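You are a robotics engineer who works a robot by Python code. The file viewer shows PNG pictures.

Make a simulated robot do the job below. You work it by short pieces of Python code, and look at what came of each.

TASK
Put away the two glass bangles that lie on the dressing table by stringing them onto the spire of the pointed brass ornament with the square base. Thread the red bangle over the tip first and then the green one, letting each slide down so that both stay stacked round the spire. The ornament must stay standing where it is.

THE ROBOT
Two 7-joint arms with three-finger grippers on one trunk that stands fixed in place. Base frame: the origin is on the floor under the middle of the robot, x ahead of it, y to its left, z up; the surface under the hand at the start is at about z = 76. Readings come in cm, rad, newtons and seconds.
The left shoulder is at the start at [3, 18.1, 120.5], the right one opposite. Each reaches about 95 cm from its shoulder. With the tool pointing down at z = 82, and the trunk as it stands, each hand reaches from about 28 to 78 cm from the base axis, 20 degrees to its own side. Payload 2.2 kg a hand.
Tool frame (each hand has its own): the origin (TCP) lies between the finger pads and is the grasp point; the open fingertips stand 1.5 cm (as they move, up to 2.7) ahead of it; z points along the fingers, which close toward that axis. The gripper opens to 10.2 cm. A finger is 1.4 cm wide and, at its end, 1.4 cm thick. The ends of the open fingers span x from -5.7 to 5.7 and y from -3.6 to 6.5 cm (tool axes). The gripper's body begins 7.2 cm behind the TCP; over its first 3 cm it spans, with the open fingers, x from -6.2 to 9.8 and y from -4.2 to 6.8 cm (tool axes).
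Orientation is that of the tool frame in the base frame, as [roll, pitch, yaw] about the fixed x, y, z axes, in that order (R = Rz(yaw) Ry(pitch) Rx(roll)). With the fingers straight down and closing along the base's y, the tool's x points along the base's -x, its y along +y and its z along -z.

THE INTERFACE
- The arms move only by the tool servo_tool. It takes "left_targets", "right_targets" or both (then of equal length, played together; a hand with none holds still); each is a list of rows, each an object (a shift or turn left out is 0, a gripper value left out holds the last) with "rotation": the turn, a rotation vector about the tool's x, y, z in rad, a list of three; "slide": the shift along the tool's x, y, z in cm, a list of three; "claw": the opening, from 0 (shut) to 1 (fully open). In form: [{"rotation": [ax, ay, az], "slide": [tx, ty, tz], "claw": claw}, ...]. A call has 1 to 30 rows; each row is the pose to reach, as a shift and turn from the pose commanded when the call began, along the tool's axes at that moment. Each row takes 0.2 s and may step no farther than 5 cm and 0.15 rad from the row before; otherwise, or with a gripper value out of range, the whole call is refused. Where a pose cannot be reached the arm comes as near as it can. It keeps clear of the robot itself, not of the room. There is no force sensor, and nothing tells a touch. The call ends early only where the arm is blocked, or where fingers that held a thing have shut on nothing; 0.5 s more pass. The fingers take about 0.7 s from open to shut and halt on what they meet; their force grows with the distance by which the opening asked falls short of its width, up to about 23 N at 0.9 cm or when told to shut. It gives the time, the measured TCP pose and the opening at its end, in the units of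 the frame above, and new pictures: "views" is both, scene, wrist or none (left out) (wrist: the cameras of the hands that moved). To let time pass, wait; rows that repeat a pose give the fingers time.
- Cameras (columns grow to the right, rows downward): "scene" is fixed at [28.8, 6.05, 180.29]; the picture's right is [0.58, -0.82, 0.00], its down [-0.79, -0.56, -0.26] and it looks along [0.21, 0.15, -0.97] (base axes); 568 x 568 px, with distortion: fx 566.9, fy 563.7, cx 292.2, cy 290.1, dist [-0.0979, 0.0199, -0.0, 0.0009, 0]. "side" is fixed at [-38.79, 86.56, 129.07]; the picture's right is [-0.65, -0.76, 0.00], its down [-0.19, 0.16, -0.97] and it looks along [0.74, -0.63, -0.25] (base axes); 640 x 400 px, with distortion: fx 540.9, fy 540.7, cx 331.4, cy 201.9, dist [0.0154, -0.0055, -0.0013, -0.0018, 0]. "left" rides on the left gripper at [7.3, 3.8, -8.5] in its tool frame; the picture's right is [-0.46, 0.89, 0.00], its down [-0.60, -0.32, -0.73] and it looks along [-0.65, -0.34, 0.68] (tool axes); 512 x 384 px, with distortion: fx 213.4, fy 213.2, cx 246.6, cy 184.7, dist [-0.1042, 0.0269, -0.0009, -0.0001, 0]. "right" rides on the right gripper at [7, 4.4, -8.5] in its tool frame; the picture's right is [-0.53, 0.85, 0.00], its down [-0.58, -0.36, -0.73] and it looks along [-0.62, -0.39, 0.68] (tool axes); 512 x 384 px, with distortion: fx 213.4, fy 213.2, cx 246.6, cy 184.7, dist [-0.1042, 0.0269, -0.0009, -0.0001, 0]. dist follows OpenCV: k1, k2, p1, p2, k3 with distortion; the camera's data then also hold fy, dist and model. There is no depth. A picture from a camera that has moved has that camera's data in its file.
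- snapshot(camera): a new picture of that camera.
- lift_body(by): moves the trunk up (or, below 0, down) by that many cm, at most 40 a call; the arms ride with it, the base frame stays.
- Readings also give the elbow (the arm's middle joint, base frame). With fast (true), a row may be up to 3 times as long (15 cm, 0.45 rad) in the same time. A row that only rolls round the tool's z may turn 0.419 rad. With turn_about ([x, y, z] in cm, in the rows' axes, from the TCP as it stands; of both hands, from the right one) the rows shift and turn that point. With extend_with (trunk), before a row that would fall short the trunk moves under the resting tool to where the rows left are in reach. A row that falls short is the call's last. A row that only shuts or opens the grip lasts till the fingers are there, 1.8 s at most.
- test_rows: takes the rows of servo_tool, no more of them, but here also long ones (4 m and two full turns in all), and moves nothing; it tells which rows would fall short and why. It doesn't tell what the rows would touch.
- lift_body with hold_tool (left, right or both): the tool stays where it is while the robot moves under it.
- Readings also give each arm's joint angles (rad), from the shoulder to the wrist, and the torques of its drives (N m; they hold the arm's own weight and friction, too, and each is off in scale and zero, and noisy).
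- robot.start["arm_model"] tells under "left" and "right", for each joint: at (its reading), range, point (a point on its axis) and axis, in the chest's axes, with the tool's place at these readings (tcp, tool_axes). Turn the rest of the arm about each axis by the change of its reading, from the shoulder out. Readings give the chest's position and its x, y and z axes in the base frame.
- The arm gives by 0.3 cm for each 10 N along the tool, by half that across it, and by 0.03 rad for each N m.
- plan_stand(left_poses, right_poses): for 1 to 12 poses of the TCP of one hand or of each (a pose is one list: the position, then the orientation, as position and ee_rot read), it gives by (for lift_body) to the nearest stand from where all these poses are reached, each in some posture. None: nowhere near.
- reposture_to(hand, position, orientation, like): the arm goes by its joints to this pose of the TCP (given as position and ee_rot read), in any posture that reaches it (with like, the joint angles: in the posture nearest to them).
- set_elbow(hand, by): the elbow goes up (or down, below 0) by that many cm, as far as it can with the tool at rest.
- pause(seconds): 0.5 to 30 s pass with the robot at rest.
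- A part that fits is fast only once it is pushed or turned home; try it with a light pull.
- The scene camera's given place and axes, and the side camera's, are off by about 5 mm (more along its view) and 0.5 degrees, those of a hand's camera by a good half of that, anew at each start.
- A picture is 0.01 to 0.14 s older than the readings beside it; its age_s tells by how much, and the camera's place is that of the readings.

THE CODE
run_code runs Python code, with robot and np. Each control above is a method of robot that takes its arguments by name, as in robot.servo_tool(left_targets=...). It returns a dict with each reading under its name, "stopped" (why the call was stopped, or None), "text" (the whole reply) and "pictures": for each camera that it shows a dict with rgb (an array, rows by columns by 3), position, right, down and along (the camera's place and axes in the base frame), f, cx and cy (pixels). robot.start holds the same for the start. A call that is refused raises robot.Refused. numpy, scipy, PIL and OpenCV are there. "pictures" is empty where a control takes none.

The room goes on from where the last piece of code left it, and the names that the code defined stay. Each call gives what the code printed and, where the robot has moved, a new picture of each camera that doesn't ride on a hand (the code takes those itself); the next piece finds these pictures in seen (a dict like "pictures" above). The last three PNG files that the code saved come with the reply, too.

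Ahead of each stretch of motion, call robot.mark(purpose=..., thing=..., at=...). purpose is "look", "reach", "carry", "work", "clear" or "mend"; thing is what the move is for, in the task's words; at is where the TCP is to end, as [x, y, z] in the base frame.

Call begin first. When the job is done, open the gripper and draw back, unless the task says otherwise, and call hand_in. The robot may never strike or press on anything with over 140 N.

Request:
begin()

```text
The code runs in /workdir/runs/start0.
time: 0.0
left_position: [54.97, 37.46, 123.94]
left_ee_rot: [-3.141, -0.002, -3.141]
left_grip_width: 10.01
left_joint angles: [0.171, 0.353, 0.073, 1.297, -0.353, 1.368, -0.108]
left_joint torques: [-5.83, -18.74, -15.28, -9.35, 0.27, 0.23, -0.05]
left_elbow: [20.14, 32.42, 150.5]
right_position: [58.19, -15.12, 123.09]
right_ee_rot: [-3.141, -0.002, 3.141]
right_grip_width: 9.94
right_joint angles: [-0.209, 0.398, 0.26, 1.211, -0.351, 1.358, 0.298]
right_joint torques: [-7.39, -16.73, -21.03, -8.54, 0.01, 0.12, 0.26]
right_elbow: [24.69, -23.95, 150.26]
trunk travel left (down, up): [-28.9, 25.1]
chest position: [0.26, 0.15, 120.41]
chest axes: [[1.0, 0.0, -0.0033], [0.0, 1.0, -0.0007], [0.0033, 0.0007, 1.0]]
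at 0 s; pictures: scene, side
```

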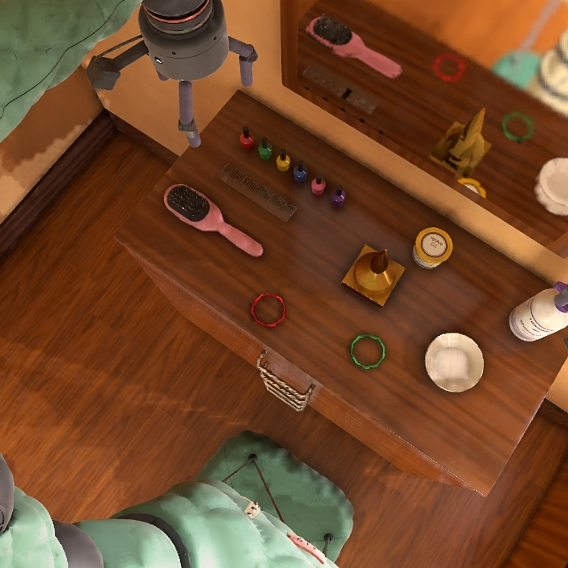

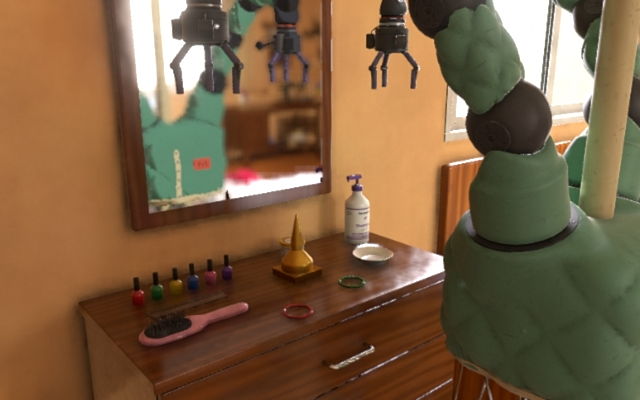

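```python
import cv2, json
from PIL import Image
print(robot.start.keys())
print(robot.start['arm_model'])
P={}
for c in ['scene','side','left','right']:
    r=robot.snapshot(camera=c)
    P[c]=r['pictures'][c]
    print(c,{k:v for k,v in P[c].items() if k!='rgb'})
def crop(p,box,s,name):
    im=Image.fromarray(np.array(p['rgb'] if isinstance(p,dict) else p).astype(np.uint8)).crop(box)
    im=im.resize((im.width*s,im.height*s),Image.BICUBIC); im.save(name)
crop(P['scene'],(230,210,430,390),5,'a.png')
crop(P['side'],(255,195,405,335),6,'b.png')
Image.fromarray(np.hstack([P['left']['rgb'],P['right']['rgb']])).save('c.png')
```

```text
dict_keys(['stopped', 'text', 'time', 'left_position', 'left_ee_rot', 'left_grip_width', 'left_joint angles', 'left_joint torques', 'left_elbow', 'right_position', 'right_ee_rot', 'right_grip_width', 'right_joint angles', 'right_joint torques', 'right_elbow', 'trunk travel left (down, up)', 'chest position', 'chest axes', 'pictures', 'arm_model'])
{'left': {'at': [0.17139, 0.35203, 0.07295, 1.29748, -0.35168, 1.36747, -0.10891], 'range': [[-2.25147, 2.25147], [-1.46608, 2.05949], [-0.45379, 1.65806], [0.03491, 2.56563], [-2.86234, 2.86234], [-2.00713, 2.00713], [-3.00197, 3.00197]], 'point': [[2.65, 12.31, -15.58], [2.6, 18.04, 0.16], [8.91, 25.09, 16.31], [19.88, 32.18, 30.25], [31.21, 34.74, 31.57], [54.12, 37.25, 26.96], [54.16, 37.25, 19.96]], 'axis': [[-0.0031, 0.3423, 0.9396], [-0.1694, 0.9258, -0.3378], [-0.1694, 0.9258, -0.3378], [-0.1694, 0.9258, -0.3378], [-0.9747, -0.1067, 0.1964], [-0.1088, 0.9941, 0.0], [-0.0056, -0.0006, 1.0]], 'slides': [False, False, False, False, False, False, False], 'tcp': [54.25, 37.26, 4.11], 'tool_axes': [[-1.0, 0.0, -0.0056], [0.0, 1.0, 0.0006], [0.0056, 0.0006, -1.0]]}, 'right': {'at': [-0.20944, 0.39828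, 0.26075, 1.21108, -0.35011, 1.35822, 0.29845], 'range': [[-2.25147, 2.25147], [-1.46608, 2.05949], [-0.45379, 1.65806], [0.03491, 2.56563], [-2.86234, 2.86234], [-2.00713, 2.00713], [-3.00197, 3.00197]], 'point': [[2.65, -12.45, -15.6], [2.6, -18.21, 0.13], [9.65, -22.72, 16.88], [23.76, -24.18, 29.67], [35.19, -22.02, 30.89], [57.17, -15.26, 26.06], [57.21, -15.25, 19.06]], 'axis': [[0.0031, 0.3435, -0.9391], [-0.209, 0.9186, 0.3353], [-0.209, 0.9186, 0.3353], [-0.209, 0.9186, 0.3353], [0.9354, 0.2878, -0.2055], [-0.2942, 0.9557, -0.0004], [0.0055, 0.0012, -1.0]], 'slides': [False, False, False, False, False, False, False], 'tcp': [57.29, -15.23, 3.21], 'tool_axes': [[-1.0, -0.0002, -0.0055], [-0.0002, 1.0, 0.0012], [0.0055, 0.0012, -1.0]]}}
scene {'position': array([ 28.8 ,   6.05, 180.29]), 'right': array([ 0.5788, -0.8155,  0.    ]), 'down': array([-0.7881, -0.5594, -0.2569]), 'along': array([ 0.2095,  0.1487, -0.9664]), 'f': 566.9, 'cx': 292.2, 'cy': 290.1, 'fy': 563.7, 'dist': array([-0.0979,  0.0199, -0.    ,  0.0009,  0.    ]), 'model': 'radial', 'age_s': 0.035}
side {'position': array([-38.79,  86.56, 129.07]), 'right': array([-0.6459, -0.7634,  0.    ]), 'down': array([-0.192 ,  0.1624, -0.9679]), 'along': array([ 0.7389, -0.6251, -0.2515]), 'f': 540.9, 'cx': 331.4, 'cy': 201.9, 'fy': 540.7, 'dist': array([ 0.0154, -0.0055, -0.0013, -0.0018,  0.    ]), 'model': 'radial', 'age_s': 0.054}
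left {'position': array([ 47.78,  41.23, 132.37]), 'right': array([4.660e-01, 8.848e-01, 4.000e-04]), 'down': array([ 0.6036, -0.3181,  0.7312]), 'along': array([ 0.647 , -0.3405, -0.6822]), 'f': 213.4, 'cx': 246.6, 'cy': 184.7, 'fy': 213.2, 'dist': array([-1.042e-01,  2.690e-02, -9.000e-04, -1.000e-04,  0.000e+00]), 'model': 'radial', 'age_s': 0.042}
right {'position': array([ 51.28, -10.8 , 131.6 ]), 'right': array([ 0.5337,  0.8457, -0.0009]), 'down': array([ 0.5779, -0.364 ,  0.7305]), 'along': array([ 0.6174, -0.3904, -0.683 ]), 'f': 213.4, 'cx': 246.6, 'cy': 184.7, 'fy': 213.2, 'dist': array([-1.042e-01,  2.690e-02, -9.000e-04, -1.000e-04,  0.000e+00]), 'model': 'radial', 'age_s': 0.054}
at 0 s; pictures: a.png, b.png, c.png
```

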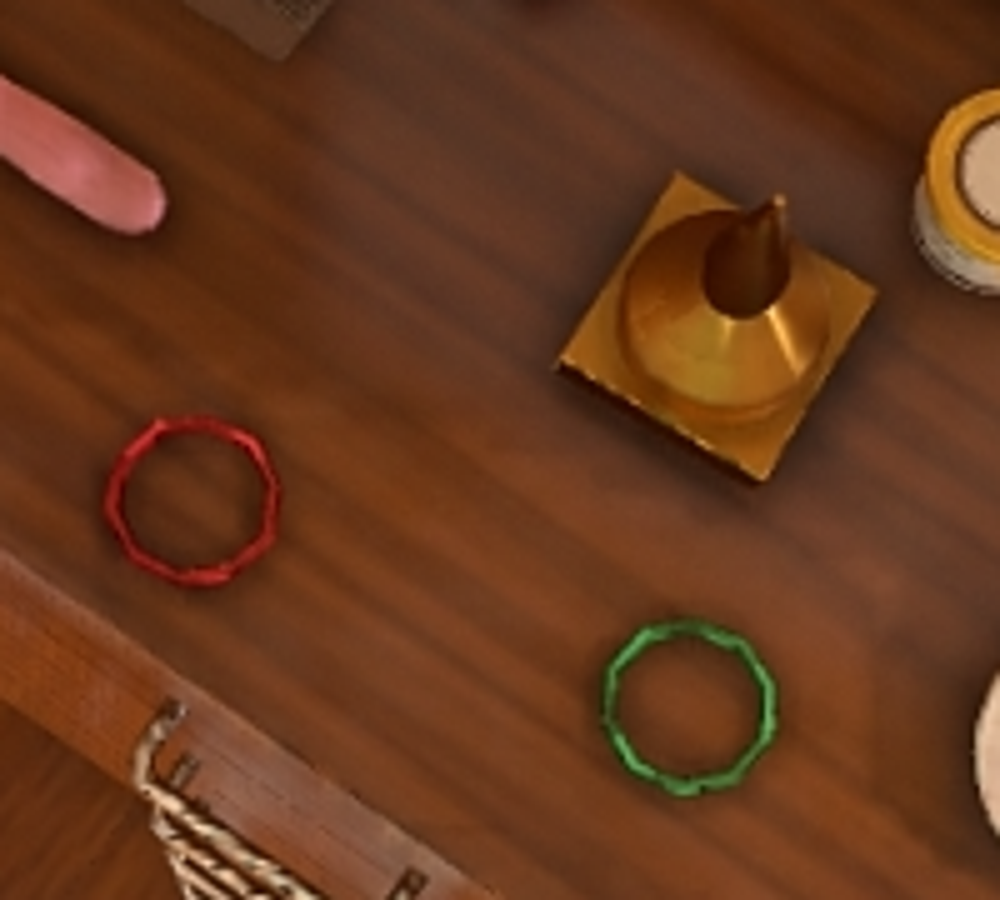

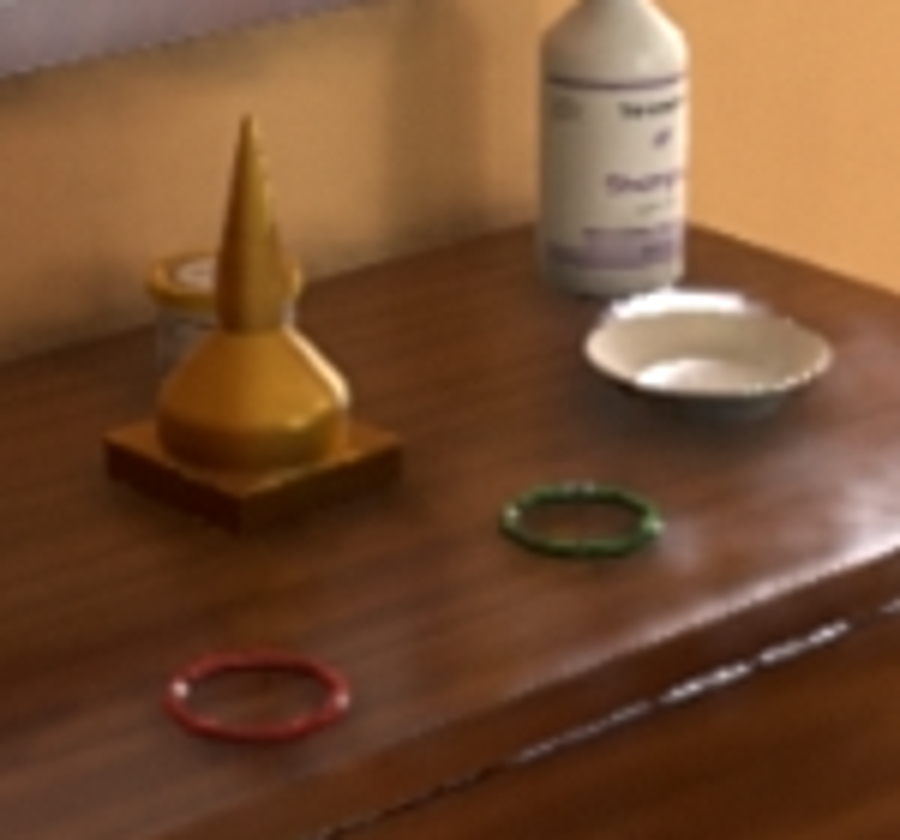

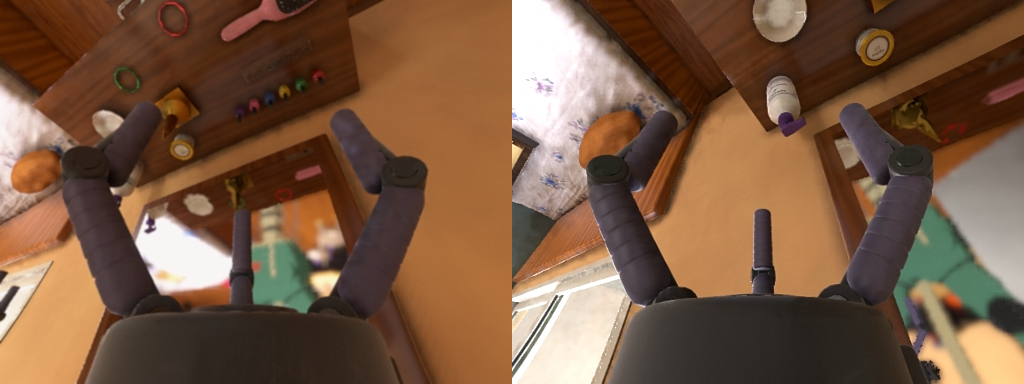

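```python
from scipy.spatial.transform import Rotation as Ro
from scipy.optimize import least_squares
def K(p): return np.array([[p['f'],0,p['cx']],[0,p.get('fy',p['f']),p['cy']],[0,0,1]])
def ray(p,uv):
    n=cv2.undistortPointsIter(np.array([[uv]],float),K(p),np.array(p['dist']),None,None,(3,100,1e-9))[0,0]
    d=n[0]*p['right']+n[1]*p['down']+p['along']
    return np.array(p['position']),d/np.linalg.norm(d)
def onz(p,uv,z):
    o,d=ray(p,uv); return o+d*(z-o[2])/d[2]
def tri(*obs):
    A=np.zeros((3,3));b=np.zeros(3);rs=[]
    for p,uv in obs:
        o,d=ray(p,uv);M=np.eye(3)-np.outer(d,d);A+=M;b+=M@o;rs.append((o,M))
    X=np.linalg.solve(A,b)
    return X,[np.linalg.norm(M@(X-o)) for o,M in rs]
def proj(p,X):
    X=np.atleast_2d(X).astype(float)-p['position']
    C=np.stack([X@p['right'],X@p['down'],X@p['along']],1)
    return cv2.projectPoints(C,np.zeros(3),np.zeros(3),K(p),np.array(p['dist']))[0][:,0]
def sc(x,y): return (230+(x+.5)/5-.5,210+(y+.5)/5-.5)
def sd(x,y): return (255+(x+.5)/6-.5,195+(y+.5)/6-.5)
np.set_printoptions(precision=2,suppress=True)
S,D=P['scene'],P['side']
print('red',tri((S,sc(194,501)),(D,sd(258,696))))
print('green',tri((S,sc(689,707)),(D,sd(582,520))))
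print('tip',tri((S,sc(779,198)),(D,sd(249,116))))
print('base near-left top',tri((S,sc(558,360)),(D,sd(240,497))))
print('base near-right top',tri((S,sc(765,479)),(D,sd(402,440))))
print('base far-left top',tri((S,sc(678,172)),(D,sd(106,440))))
for n,(a,b) in dict(red=((105,500),(283,500)),green=((602,707),(778,707))).items():
    print(n,onz(S,sc(*a),76.3),onz(S,sc(*b),76.3),np.linalg.norm(onz(S,sc(*a),76.3)-onz(S,sc(*b),76.3)))
print('jar',onz(S,(434,244),81),'bowl',onz(S,(454,362),78),'brush',onz(S,(262,252),77))
crop(P['side'],(150,0,430,110),4,'a.png')
crop(P['scene'],(70,0,280,160),5,'b.png')
crop(P['left'],(0,0,512,384),2,'c.png')
```

```text
red (array([45.77, 23.66, 77.78]), [np.float64(0.5798274477701038), np.float64(0.5798274477701059)])
green (array([49.95,  4.36, 77.88]), [np.float64(0.5929218727960128), np.float64(0.5929218727960128)])
tip (array([62.44, 11.47, 93.24]), [np.float64(0.4982793845605977), np.float64(0.49827938456055815)])
base near-left top (array([57.7 , 15.58, 79.37]), [np.float64(0.6051125605273865), np.float64(0.6051125605274048)])
base near-right top (array([58.33,  6.81, 79.37]), [np.float64(0.603306469697883), np.float64(0.6033064696978719)])
base far-left top (array([66.49, 16.02, 79.23]), [np.float64(0.5600574850322817), np.float64(0.5600574850323016)])
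red [43.7  26.23 76.3 ] [47.58 20.76 76.3 ] 6.702340429230781
green [47.97  6.56 76.3 ] [51.74  1.22 76.3 ] 6.531198864116124
jar [72.92  4.95 81.  ] bowl [ 56.92 -10.13  78.  ] brush [54.04 31.09 77.  ]
at 0 s; pictures: a.png, b.png, c.png
```

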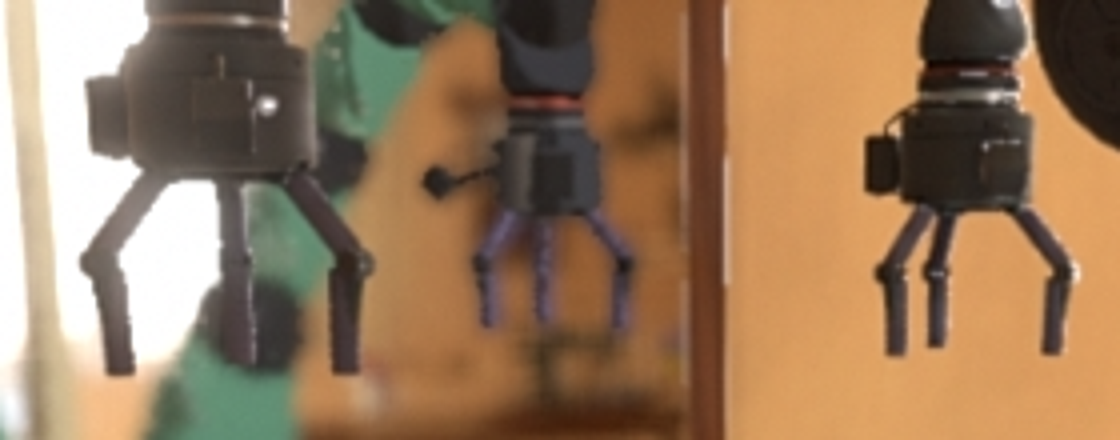

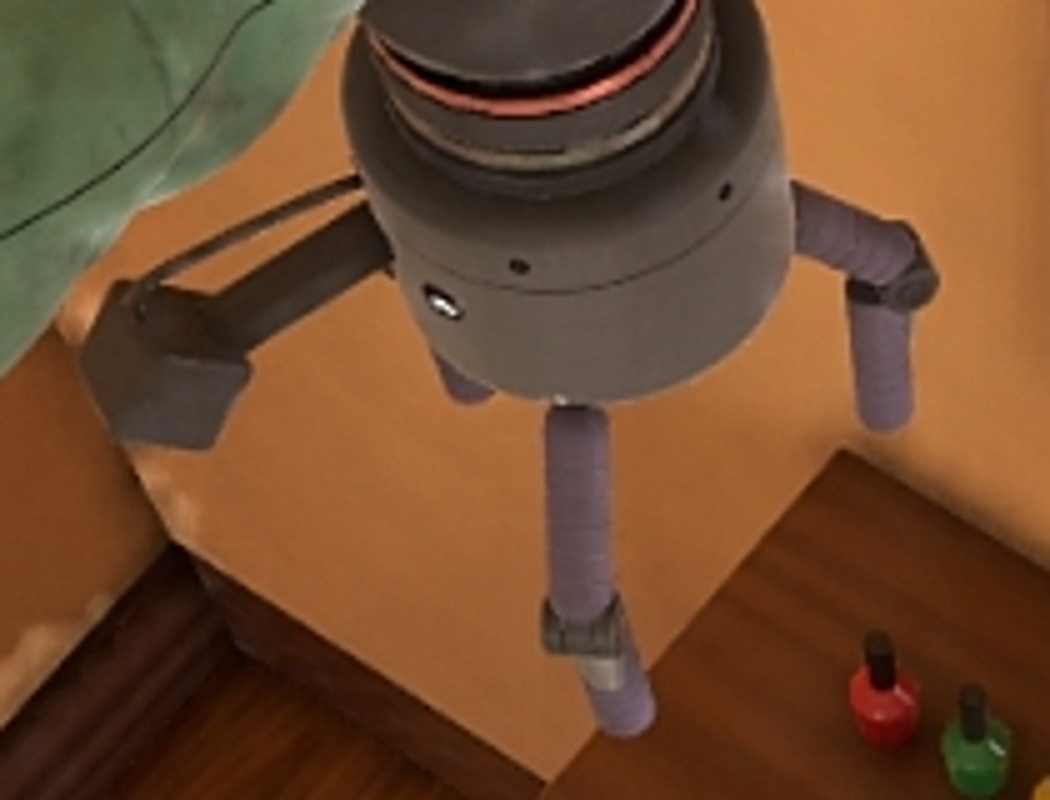

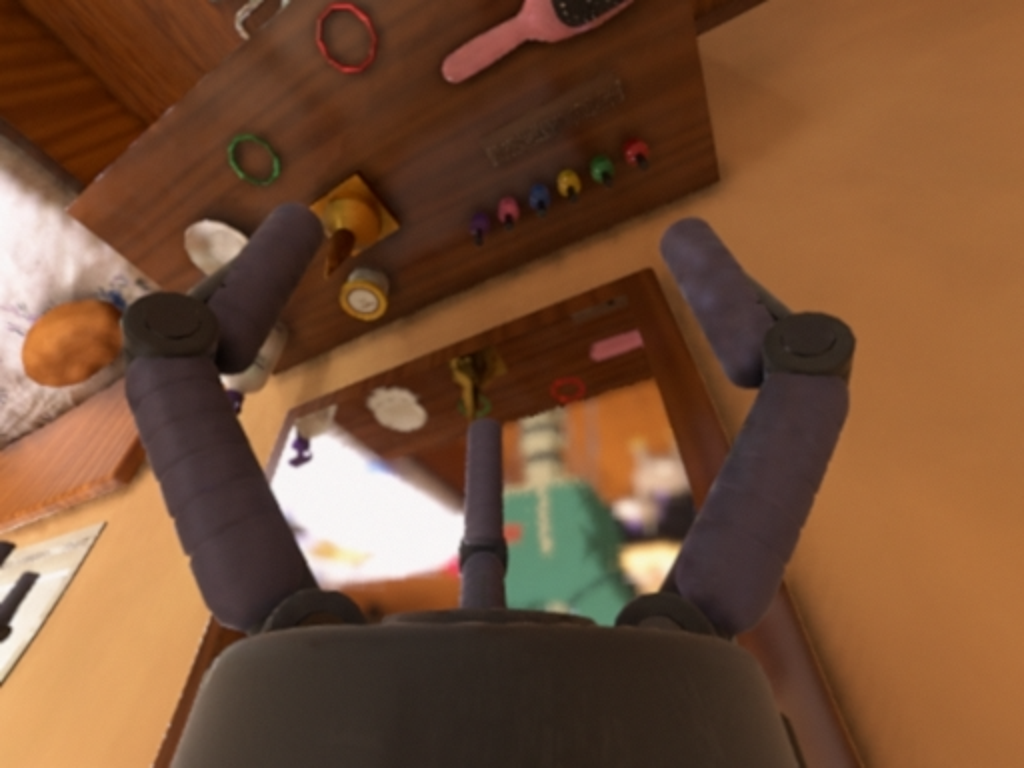

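```python
L=P['left']
def lf(x,y): return ((x+.5)/2-.5,(y+.5)/2-.5)
for n,a,b,c in [('red',sc(194,501),sd(258,696),lf(347,39)),('green',sc(689,707),sd(582,520),lf(254,160)),('tip',sc(779,198),sd(249,116),lf(326,278)),('nl',sc(558,360),sd(240,497),lf(357,176)),('fl',sc(678,172),sd(106,440),lf(398,228))]:
    print(n,tri((S,a),(L,c)),tri((D,b),(L,c)))
def Rof(e): return Ro.from_euler('xyz',e).as_matrix()
cur={'p':np.array(robot.start['left_position']),'R':Rof(robot.start['left_ee_rot']),'c':1.0}
def Rdown(yaw=0): return Ro.from_euler('z',yaw).as_matrix()@np.diag([-1.,1,-1])
def row(p,R,c=None):
    d={'slide':(cur['R'].T@(np.array(p)-cur['p'])).tolist(),'rotation':Ro.from_matrix(cur['R'].T@R).as_rotvec().tolist()}
    if c is not None:d['claw']=float(c)
    return d
r=robot.test_rows(left_targets=[row(p,Rdown()) for p in [(45.7,23.6,90),(45.7,23.6,78.5),(47,22,97),(62.4,11.5,98),(62.4,11.5,87),(62.4,11.5,98),(50,4.3,95),(50,4.3,78.5),(50,4.3,97),(62.4,11.5,98),(62.4,11.5,87),(62.4,11.5,100)]])
print(r['text'])
crop(P['left'],(100,0,240,170),6,'c.png')
```

```text
red (array([46.23, 23.53, 75.05]), [np.float64(0.44621277788021824), np.float64(0.44621277788021757)]) (array([46.6 , 23.98, 77.64]), [np.float64(0.20029740034161203), np.float64(0.2002974003416131)])
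green (array([50.44,  3.81, 75.37]), [np.float64(0.4187488379080415), np.float64(0.41874883790805384)]) (array([50.6 ,  4.91, 77.76]), [np.float64(0.2965167502228225), np.float64(0.2965167502228367)])
tip (array([63.11, 11.2 , 91.74]), [np.float64(0.4271105342440028), np.float64(0.42711053424399703)]) (array([62.91, 11.97, 93.27]), [np.float64(0.2274902663344502), np.float64(0.22749026633444314)])
nl (array([58.52, 15.28, 77.05]), [np.float64(0.5915050952506241), np.float64(0.5915050952506222)]) (array([58.58, 15.94, 79.25]), [np.float64(0.2359878665501506), np.float64(0.2359878665501469)])
fl (array([67.11, 15.75, 77.72]), [np.float64(0.44298348738564935), np.float64(0.44298348738564486)]) (array([66.98, 16.39, 79.33]), [np.float64(0.04525559326869081), np.float64(0.045255593268691455)])
every row is in reach
at 0 s; pictures: scene, side, c.png
```

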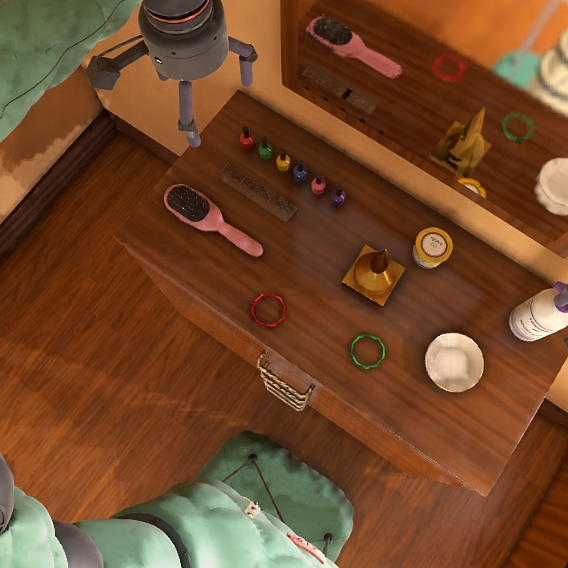

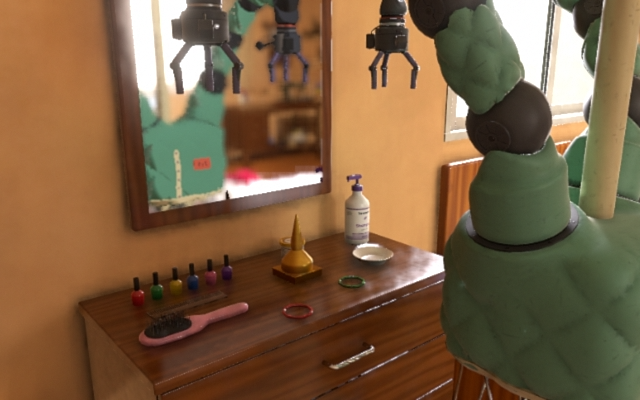

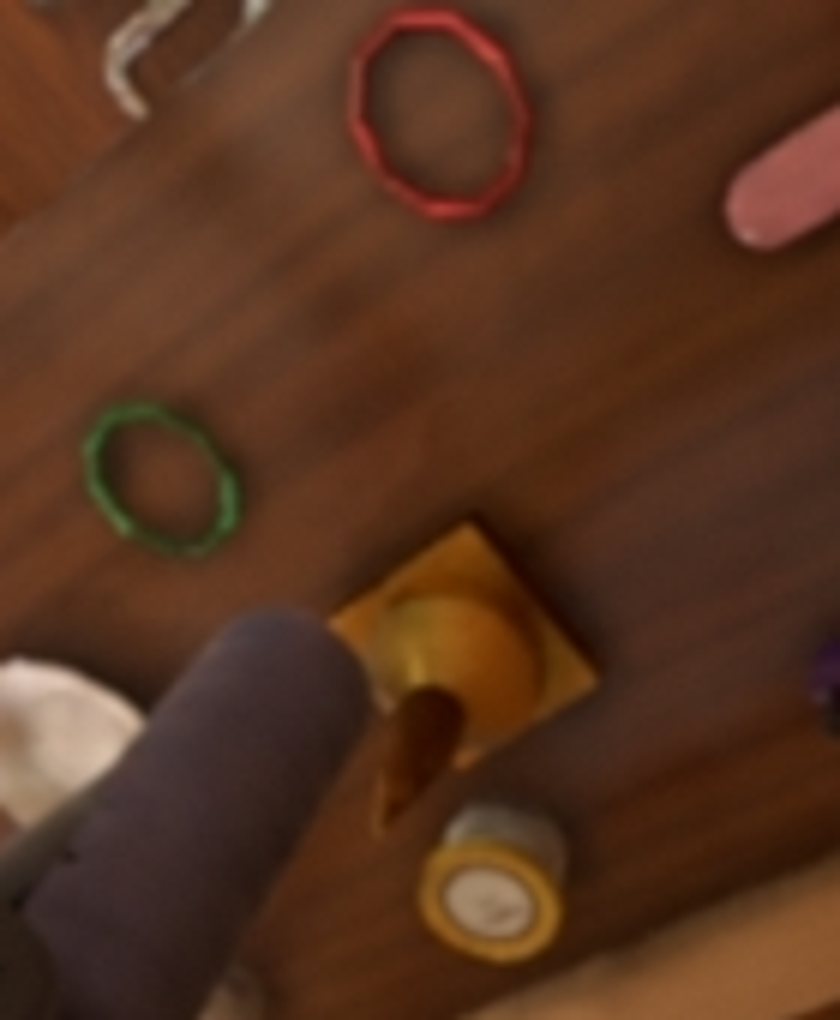

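```python
from scipy.spatial.transform import Slerp
LOG=[]
def go(pts,R=None,c=None,step=3.5,n=None,views='both',rad=4.0,crange=(0,1)):
    # smooth path through pts (corners rounded), eased at both ends
    pts=[cur['p']]+[np.array(p,float) for p in pts]
    poly=[pts[0]]
    for i in range(1,len(pts)-1):
        a,b,d=pts[i-1],pts[i],pts[i+1]
        r1=min(rad,np.linalg.norm(a-b)/2);r2=min(rad,np.linalg.norm(d-b)/2)
        s=b+(a-b)/np.linalg.norm(a-b)*r1;e=b+(d-b)/np.linalg.norm(d-b)*r2
        for t in np.linspace(0,1,10): poly.append((1-t)**2*s+2*t*(1-t)*b+t*t*e)
    poly.append(pts[-1]);poly=np.array(poly)
    s=np.r_[0,np.cumsum(np.linalg.norm(np.diff(poly,axis=0),axis=1)+1e-9)]
    if R is None:R=cur['R']
    if c is None:c=cur['c']
    if n is None:n=int(min(30,max(3,np.ceil(s[-1]/step*1.35))))
    sl=Slerp([0,1],Ro.from_matrix([cur['R'],R]))
    rows=[]
    for k in range(1,n+1):
        t=k/n;u=0.3*t+0.7*(3*t*t-2*t**3);u=min(u,1)
        p=[np.interp(u*s[-1],s,poly[:,j]) for j in range(3)]
        uc=np.clip((u-crange[0])/(crange[1]-crange[0]),0,1)
        rows.append(row(p,sl(u).as_matrix(),None if c==cur['c'] else cur['c']+(c-cur['c'])*uc))
    r=robot.servo_tool(left_targets=rows,views=views)
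    cur.update(p=pts[-1],R=R,c=c);LOG.append(r);show(r);return r
def show(r):
    print('stopped',r['stopped'],'t',r['time'])
    for k in ['left_position','left_ee_rot','left_grip_width','left_joint angles','left_joint torques','chest position']:print(k,r[k])
robot.mark(purpose='reach',thing='red bangle',at=[46.3,23.7,87])
r=go([(46.3,23.7,97),(46.3,23.7,87)],Rdown(),0.86,step=4.5,rad=8,crange=(0.3,0.55))
L1=r['pictures']['left'];S1=r['pictures'].get('scene');print(r['pictures'].keys())
L1=robot.snapshot(camera='left')['pictures']['left']
crop(L1,(0,0,512,384),2,'c.png')
```

```text
stopped None t 3.8
left_position [46.38, 23.73, 87.22]
left_ee_rot [3.14, 0.001, -3.138]
left_grip_width 8.51
left_joint angles [0.199, 0.442, 0.637, 1.646, -0.819, 0.476, 0.546]
left_joint torques [-6.69, -19.24, -12.83, -4.72, 0.36, 0.22, -0.05]
chest position [0.25, 0.11, 120.41]
dict_keys(['scene', 'left'])
at 4 s; pictures: scene, side, c.png
```

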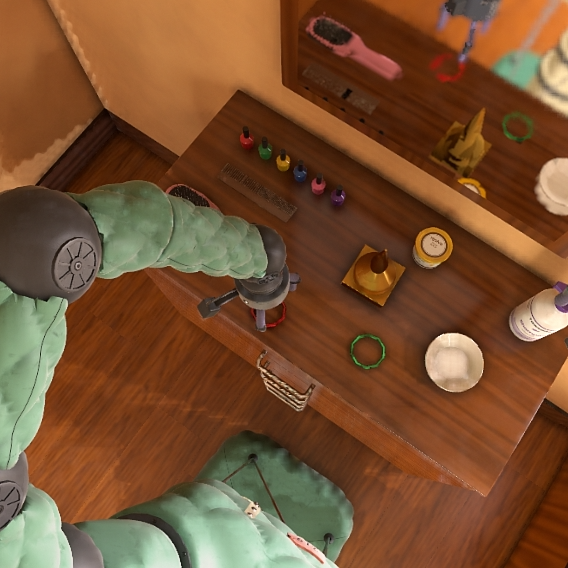

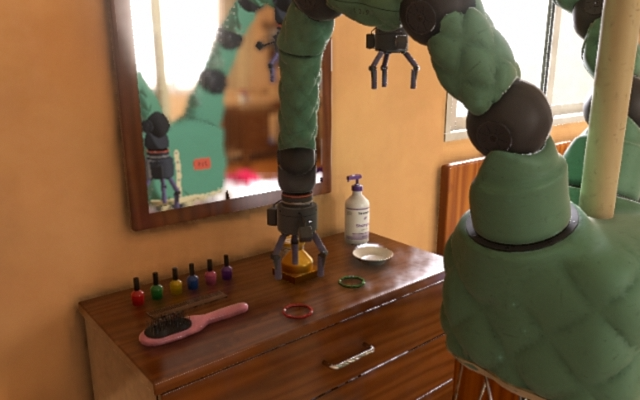

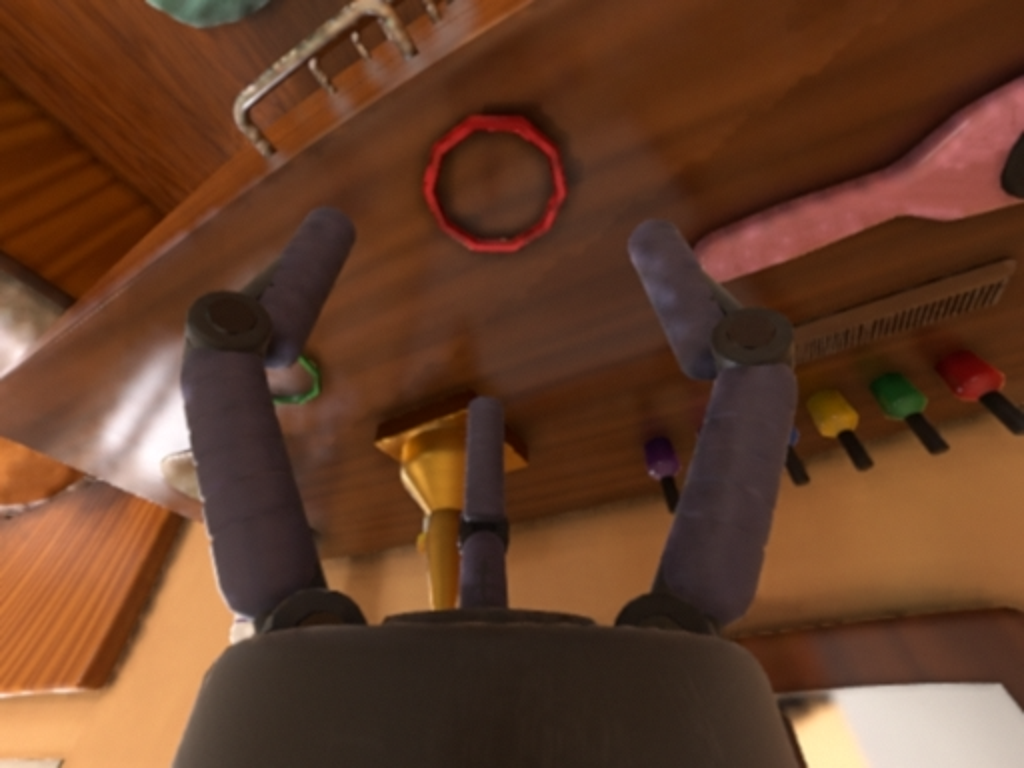

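```python
rr=robot.snapshot(camera='side');D1=rr['pictures']['side'];print(rr['text'])
def mask(p,col):
    a=p['rgb'].astype(float)
    if col=='red': return (a[...,0]-a[...,1]*1.0)/(a.sum(2)+20)+ (a[...,2]-a[...,1])/(a.sum(2)+20)
    return (a[...,1]-a[...,0])/(a.sum(2)+20)
from scipy.ndimage import map_coordinates
def ringpts(p,col,c0,r0,N=48):
    m=mask(p,col);out=[]
    for a in np.linspace(0,2*np.pi,N,endpoint=False):
        rs=np.linspace(0.5*r0,1.5*r0,120)
        v=map_coordinates(m,[c0[1]+rs*np.sin(a),c0[0]+rs*np.cos(a)],order=1,mode='nearest')
        w=np.clip(v-(v.max()+np.median(v))/2,0,None)
        rc=(w*rs).sum()/w.sum()
        out.append((c0[0]+rc*np.cos(a),c0[1]+rc*np.sin(a)))
    return np.array(out)
def circ(p,pts,z):
    X=np.array([onz(p,u,z) for u in pts])[:,:2]
    f=least_squares(lambda q:np.linalg.norm(X-q[:2],axis=1)-q[2],np.r_[X.mean(0),3],loss='soft_l1',f_scale=0.1)
    return f.x,np.std(f.fun)
pS=ringpts(S,'red',sc(194,501),16);pL=ringpts(L,'red',lf(347,39),15);pL1=ringpts(L1,'red',lf(495,183),32)
gS=ringpts(S,'green',sc(689,707),16);gL=ringpts(L,'green',lf(254,160),12)
np.set_printoptions(precision=3,suppress=True)
for z in [75.5,76,76.3,76.6,77,77.5]:
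    print(z,circ(S,pS,z)[0],circ(L,pL,z)[0],circ(L1,pL1,z)[0],'|',circ(S,gS,z)[0],circ(L,gL,z)[0])
crop(D1,(255,220,345,330),9,'a.png')
crop(L1,(170,170,290,310),7,'b.png')
crop(D,(160,40,260,110),9,'c.png')
```

```text
taken
75.5 [45.723 23.625  2.974] [46.631 23.564  2.989] [46.82  23.65   3.057] | [49.987  3.977  2.98 ] [50.826  3.728  2.973]
76 [45.642 23.541  2.96 ] [46.641 23.719  2.962] [46.625 23.749  2.981] | [49.886  3.987  2.965] [50.799  4.057  2.946]
76.3 [45.593 23.491  2.952] [46.647 23.812  2.947] [46.509 23.809  2.936] | [49.825  3.993  2.957] [50.783  4.255  2.931]
76.6 [45.545 23.441  2.943] [46.653 23.906  2.931] [46.392 23.869  2.89 ] | [49.765  3.999  2.948] [50.767  4.453  2.915]
77 [45.48  23.373  2.932] [46.661 24.03   2.91 ] [46.236 23.949  2.829] | [49.684  4.007  2.937] [50.746  4.717  2.894]
77.5 [45.4   23.29   2.918] [46.671 24.185  2.884] [46.041 24.049  2.753] | [49.583  4.017  2.923] [50.719  5.046  2.868]
at 4 s; pictures: a.png, b.png, c.png
```

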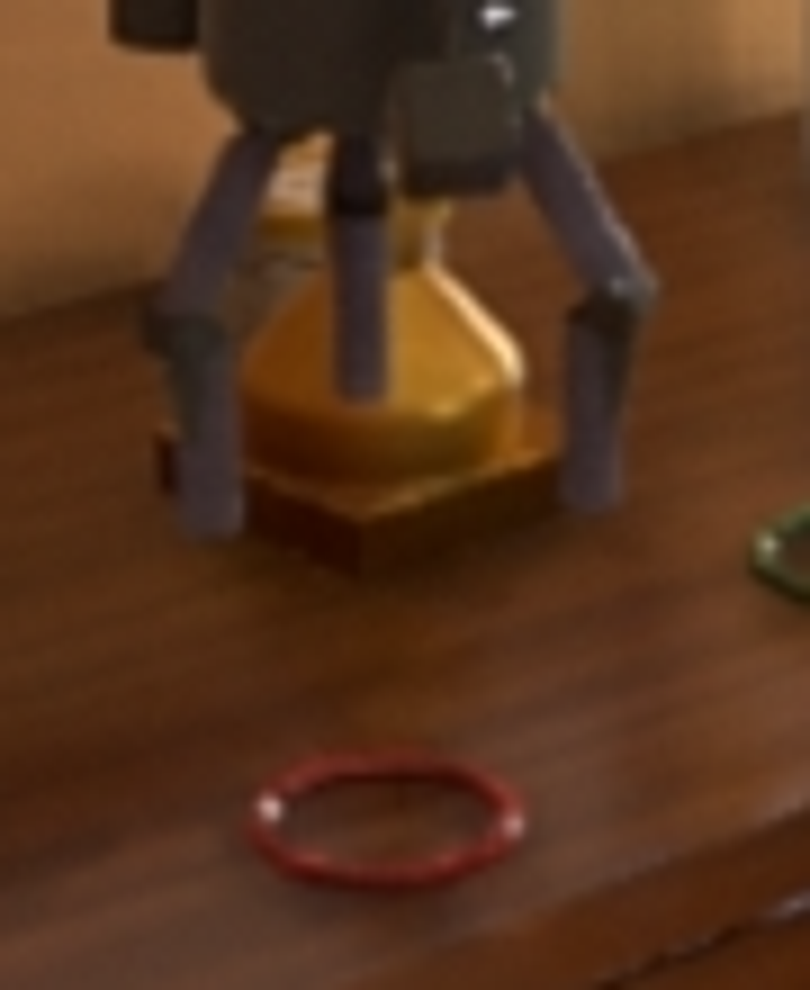

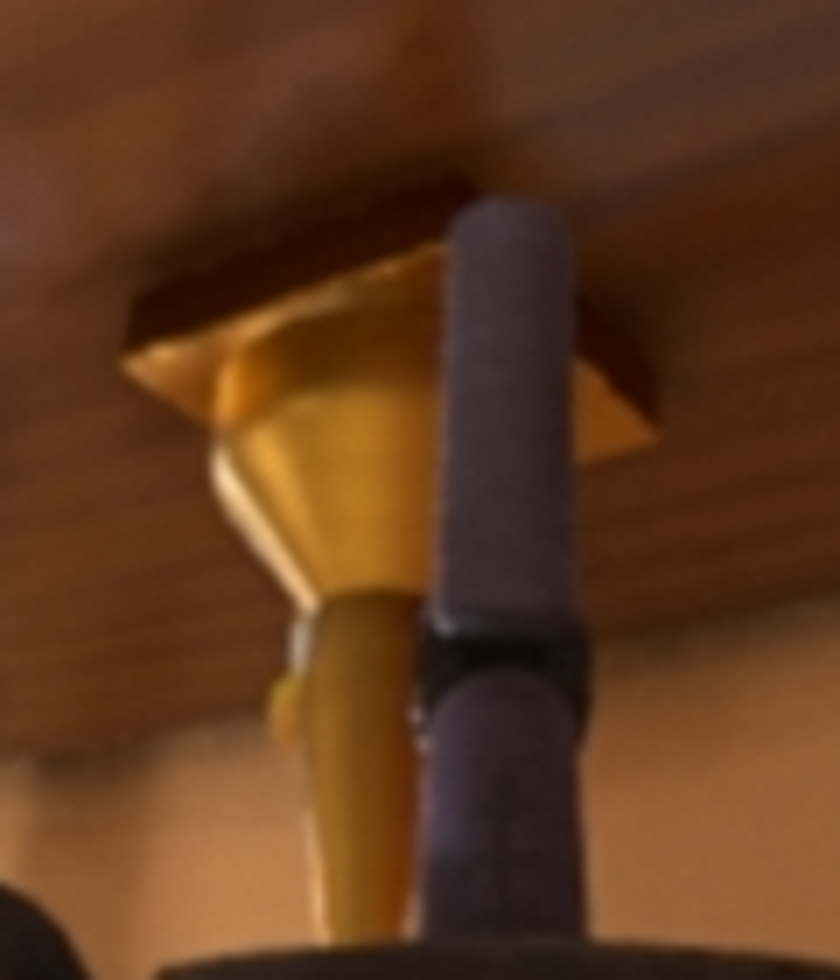

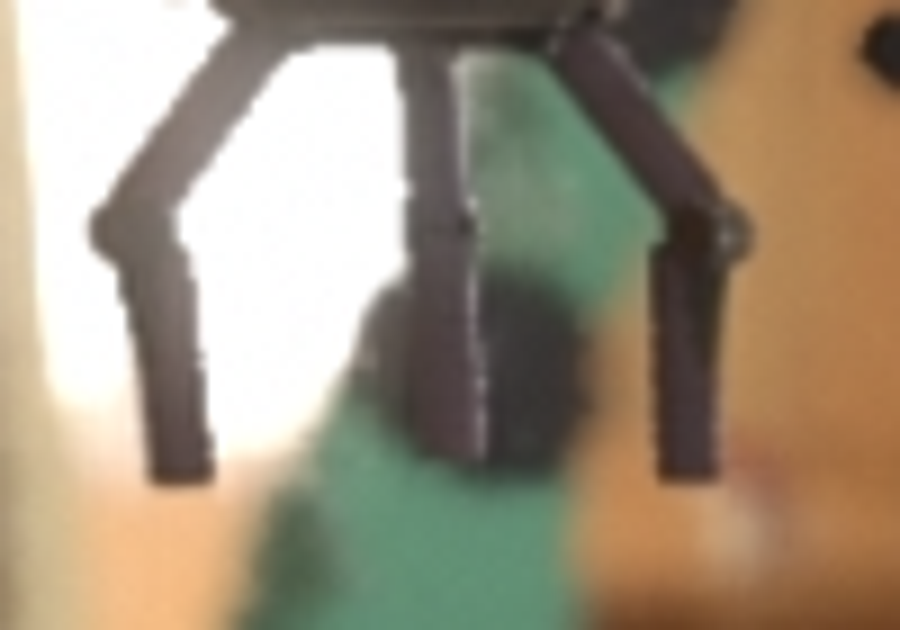

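```python
print(L1['position'],r['pictures']['left']['position'])
def ext(w): return 2.7-5.5+np.sqrt(5.5**2-(3.43-(10.2-w)/2)**2)
def tips(p,R,w,e=None):
    e=ext(w) if e is None else e
    return np.array([np.array(p)+R@np.array([(w/2+.7)*np.cos(a),(w/2+.7)*np.sin(a),e]) for a in np.radians([90,210,330])])
p0=np.array(robot.start['left_position']);R0=Rof(robot.start['left_ee_rot'])
p1=np.array(r['left_position'])+L1['position']-r['pictures']['left']['position'];R1=Rof(r['left_ee_rot'])
def z9(o,xy): return np.array(o)+(np.array(xy)+.5)/9-.5
o0=z9((160,40),[(183,483),(453,461),(688,482)]);o1=z9((255,220),[(210,529),(362,394),(590,504)])
print(proj(D,tips(p0,R0,10.1))-o0)
print(proj(D,tips(p1,R1,8.6))-o1)
for z in [76,76.2,76.4,76.6]: print(z,proj(D,(46.55,23.8,z))-z9((255,220),(387,819)))
def overlay(p,curves,name,s=3,box=None):
    im=cv2.resize(np.array(p['rgb']).astype(np.uint8),None,fx=s,fy=s,interpolation=cv2.INTER_CUBIC)
    for X in curves:
        u=(proj(p,X)+.5)*s-.5
        cv2.polylines(im,[np.round(u*16).astype(np.int32)],False,(0,255,255),1,cv2.LINE_AA,4)
    if box: im=im[box[1]*s:box[3]*s,box[0]*s:box[2]*s]
    Image.fromarray(im).save(name)
def cir(c,rad): 
    a=np.linspace(0,2*np.pi,50);return np.array(c)+rad*np.stack([np.cos(a),np.sin(a),0*a],1)
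overlay(L1,[cir(t,.7) for t in tips(p1,R1,8.6)]+[cir((46.55,23.79,76.2),q) for q in (2.65,3.25)],'a.png',5,(130,40,370,230))
overlay(L,[cir(t,.7) for t in tips(p0,R0,10.1)],'b.png',5,(120,80,380,230))
```

```text
[38.99 27.67 95.61] [38.99 27.67 95.61]
[[-0.574  5.796]
 [-0.578  5.112]
 [-0.629  5.309]]
[[ 0.122  5.709]
 [ 0.122  5.828]
 [-0.068  5.505]]
76 [[0.056 7.268]]
76.2 [[0.042 6.413]]
76.4 [[0.028 5.556]]
76.6 [[0.014 4.699]]
at 4 s; pictures: a.png, b.png
```

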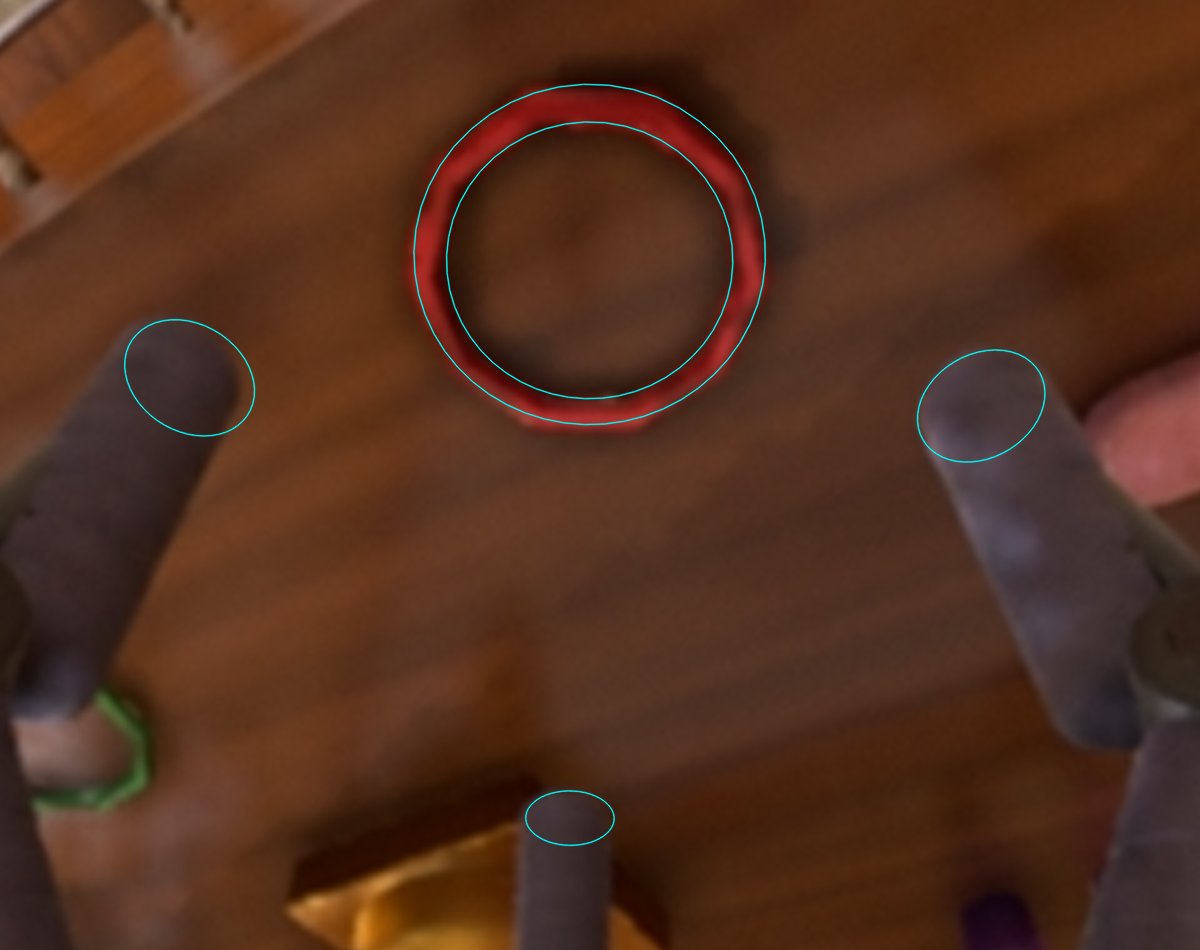

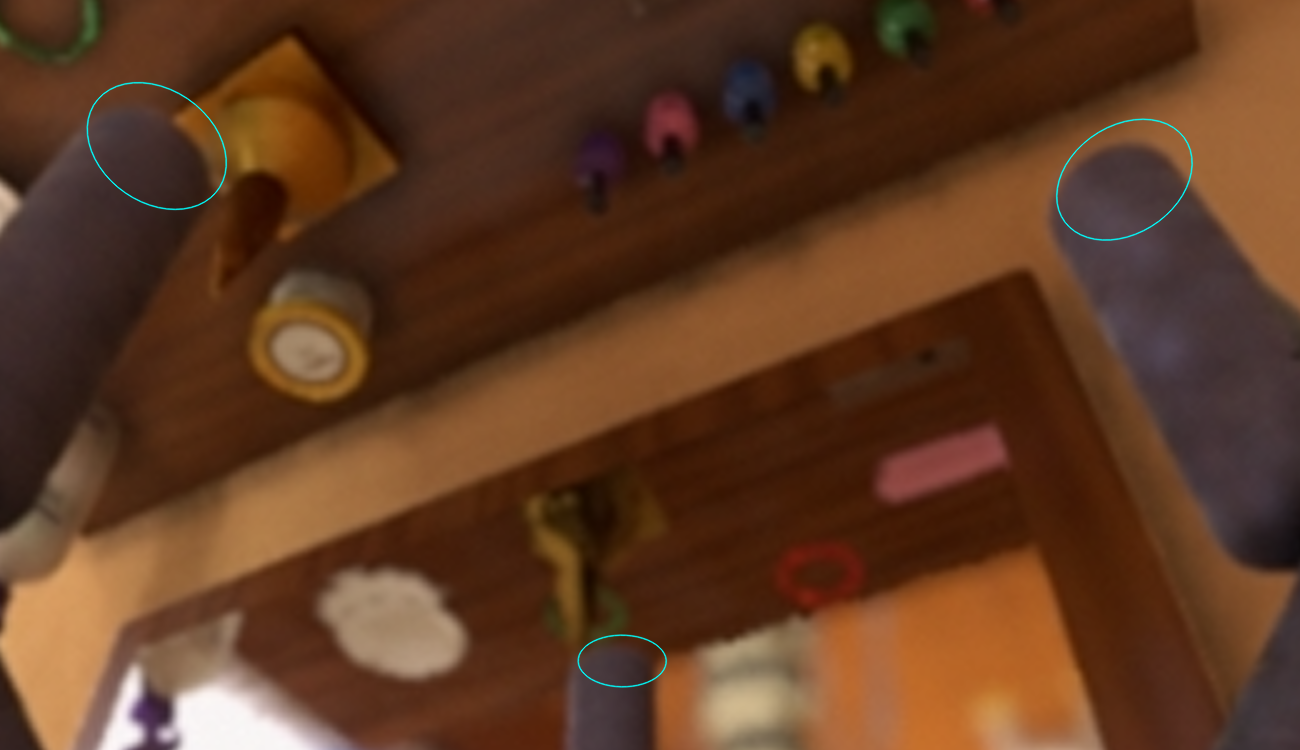

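```python
Rc=Ro.from_matrix(np.stack([R_.T@np.stack([p['right'],p['down'],p['along']],1) for p,R_ in [(L,R0),(L1,R1)]])).mean().as_matrix()
def toolcam(p,d=np.zeros(6)):
    q=dict(p);M=Rc@Ro.from_rotvec(d[3:]).as_matrix()
    q.update(position=np.array([7.3,3.84,-8.46])+d[:3],right=M[:,0],down=M[:,1],along=M[:,2]);return q
I=np.eye(3);O=np.zeros(3)
overlay(toolcam(L1),[cir(t,.7) for t in tips(O,I,8.6)],'a.png',6,(130,90,370,230))
overlay(toolcam(L),[cir(t,.7) for t in tips(O,I,10.1)],'b.png',6,(120,90,380,230))
```

```text
at 4 s; pictures: a.png, b.png
```

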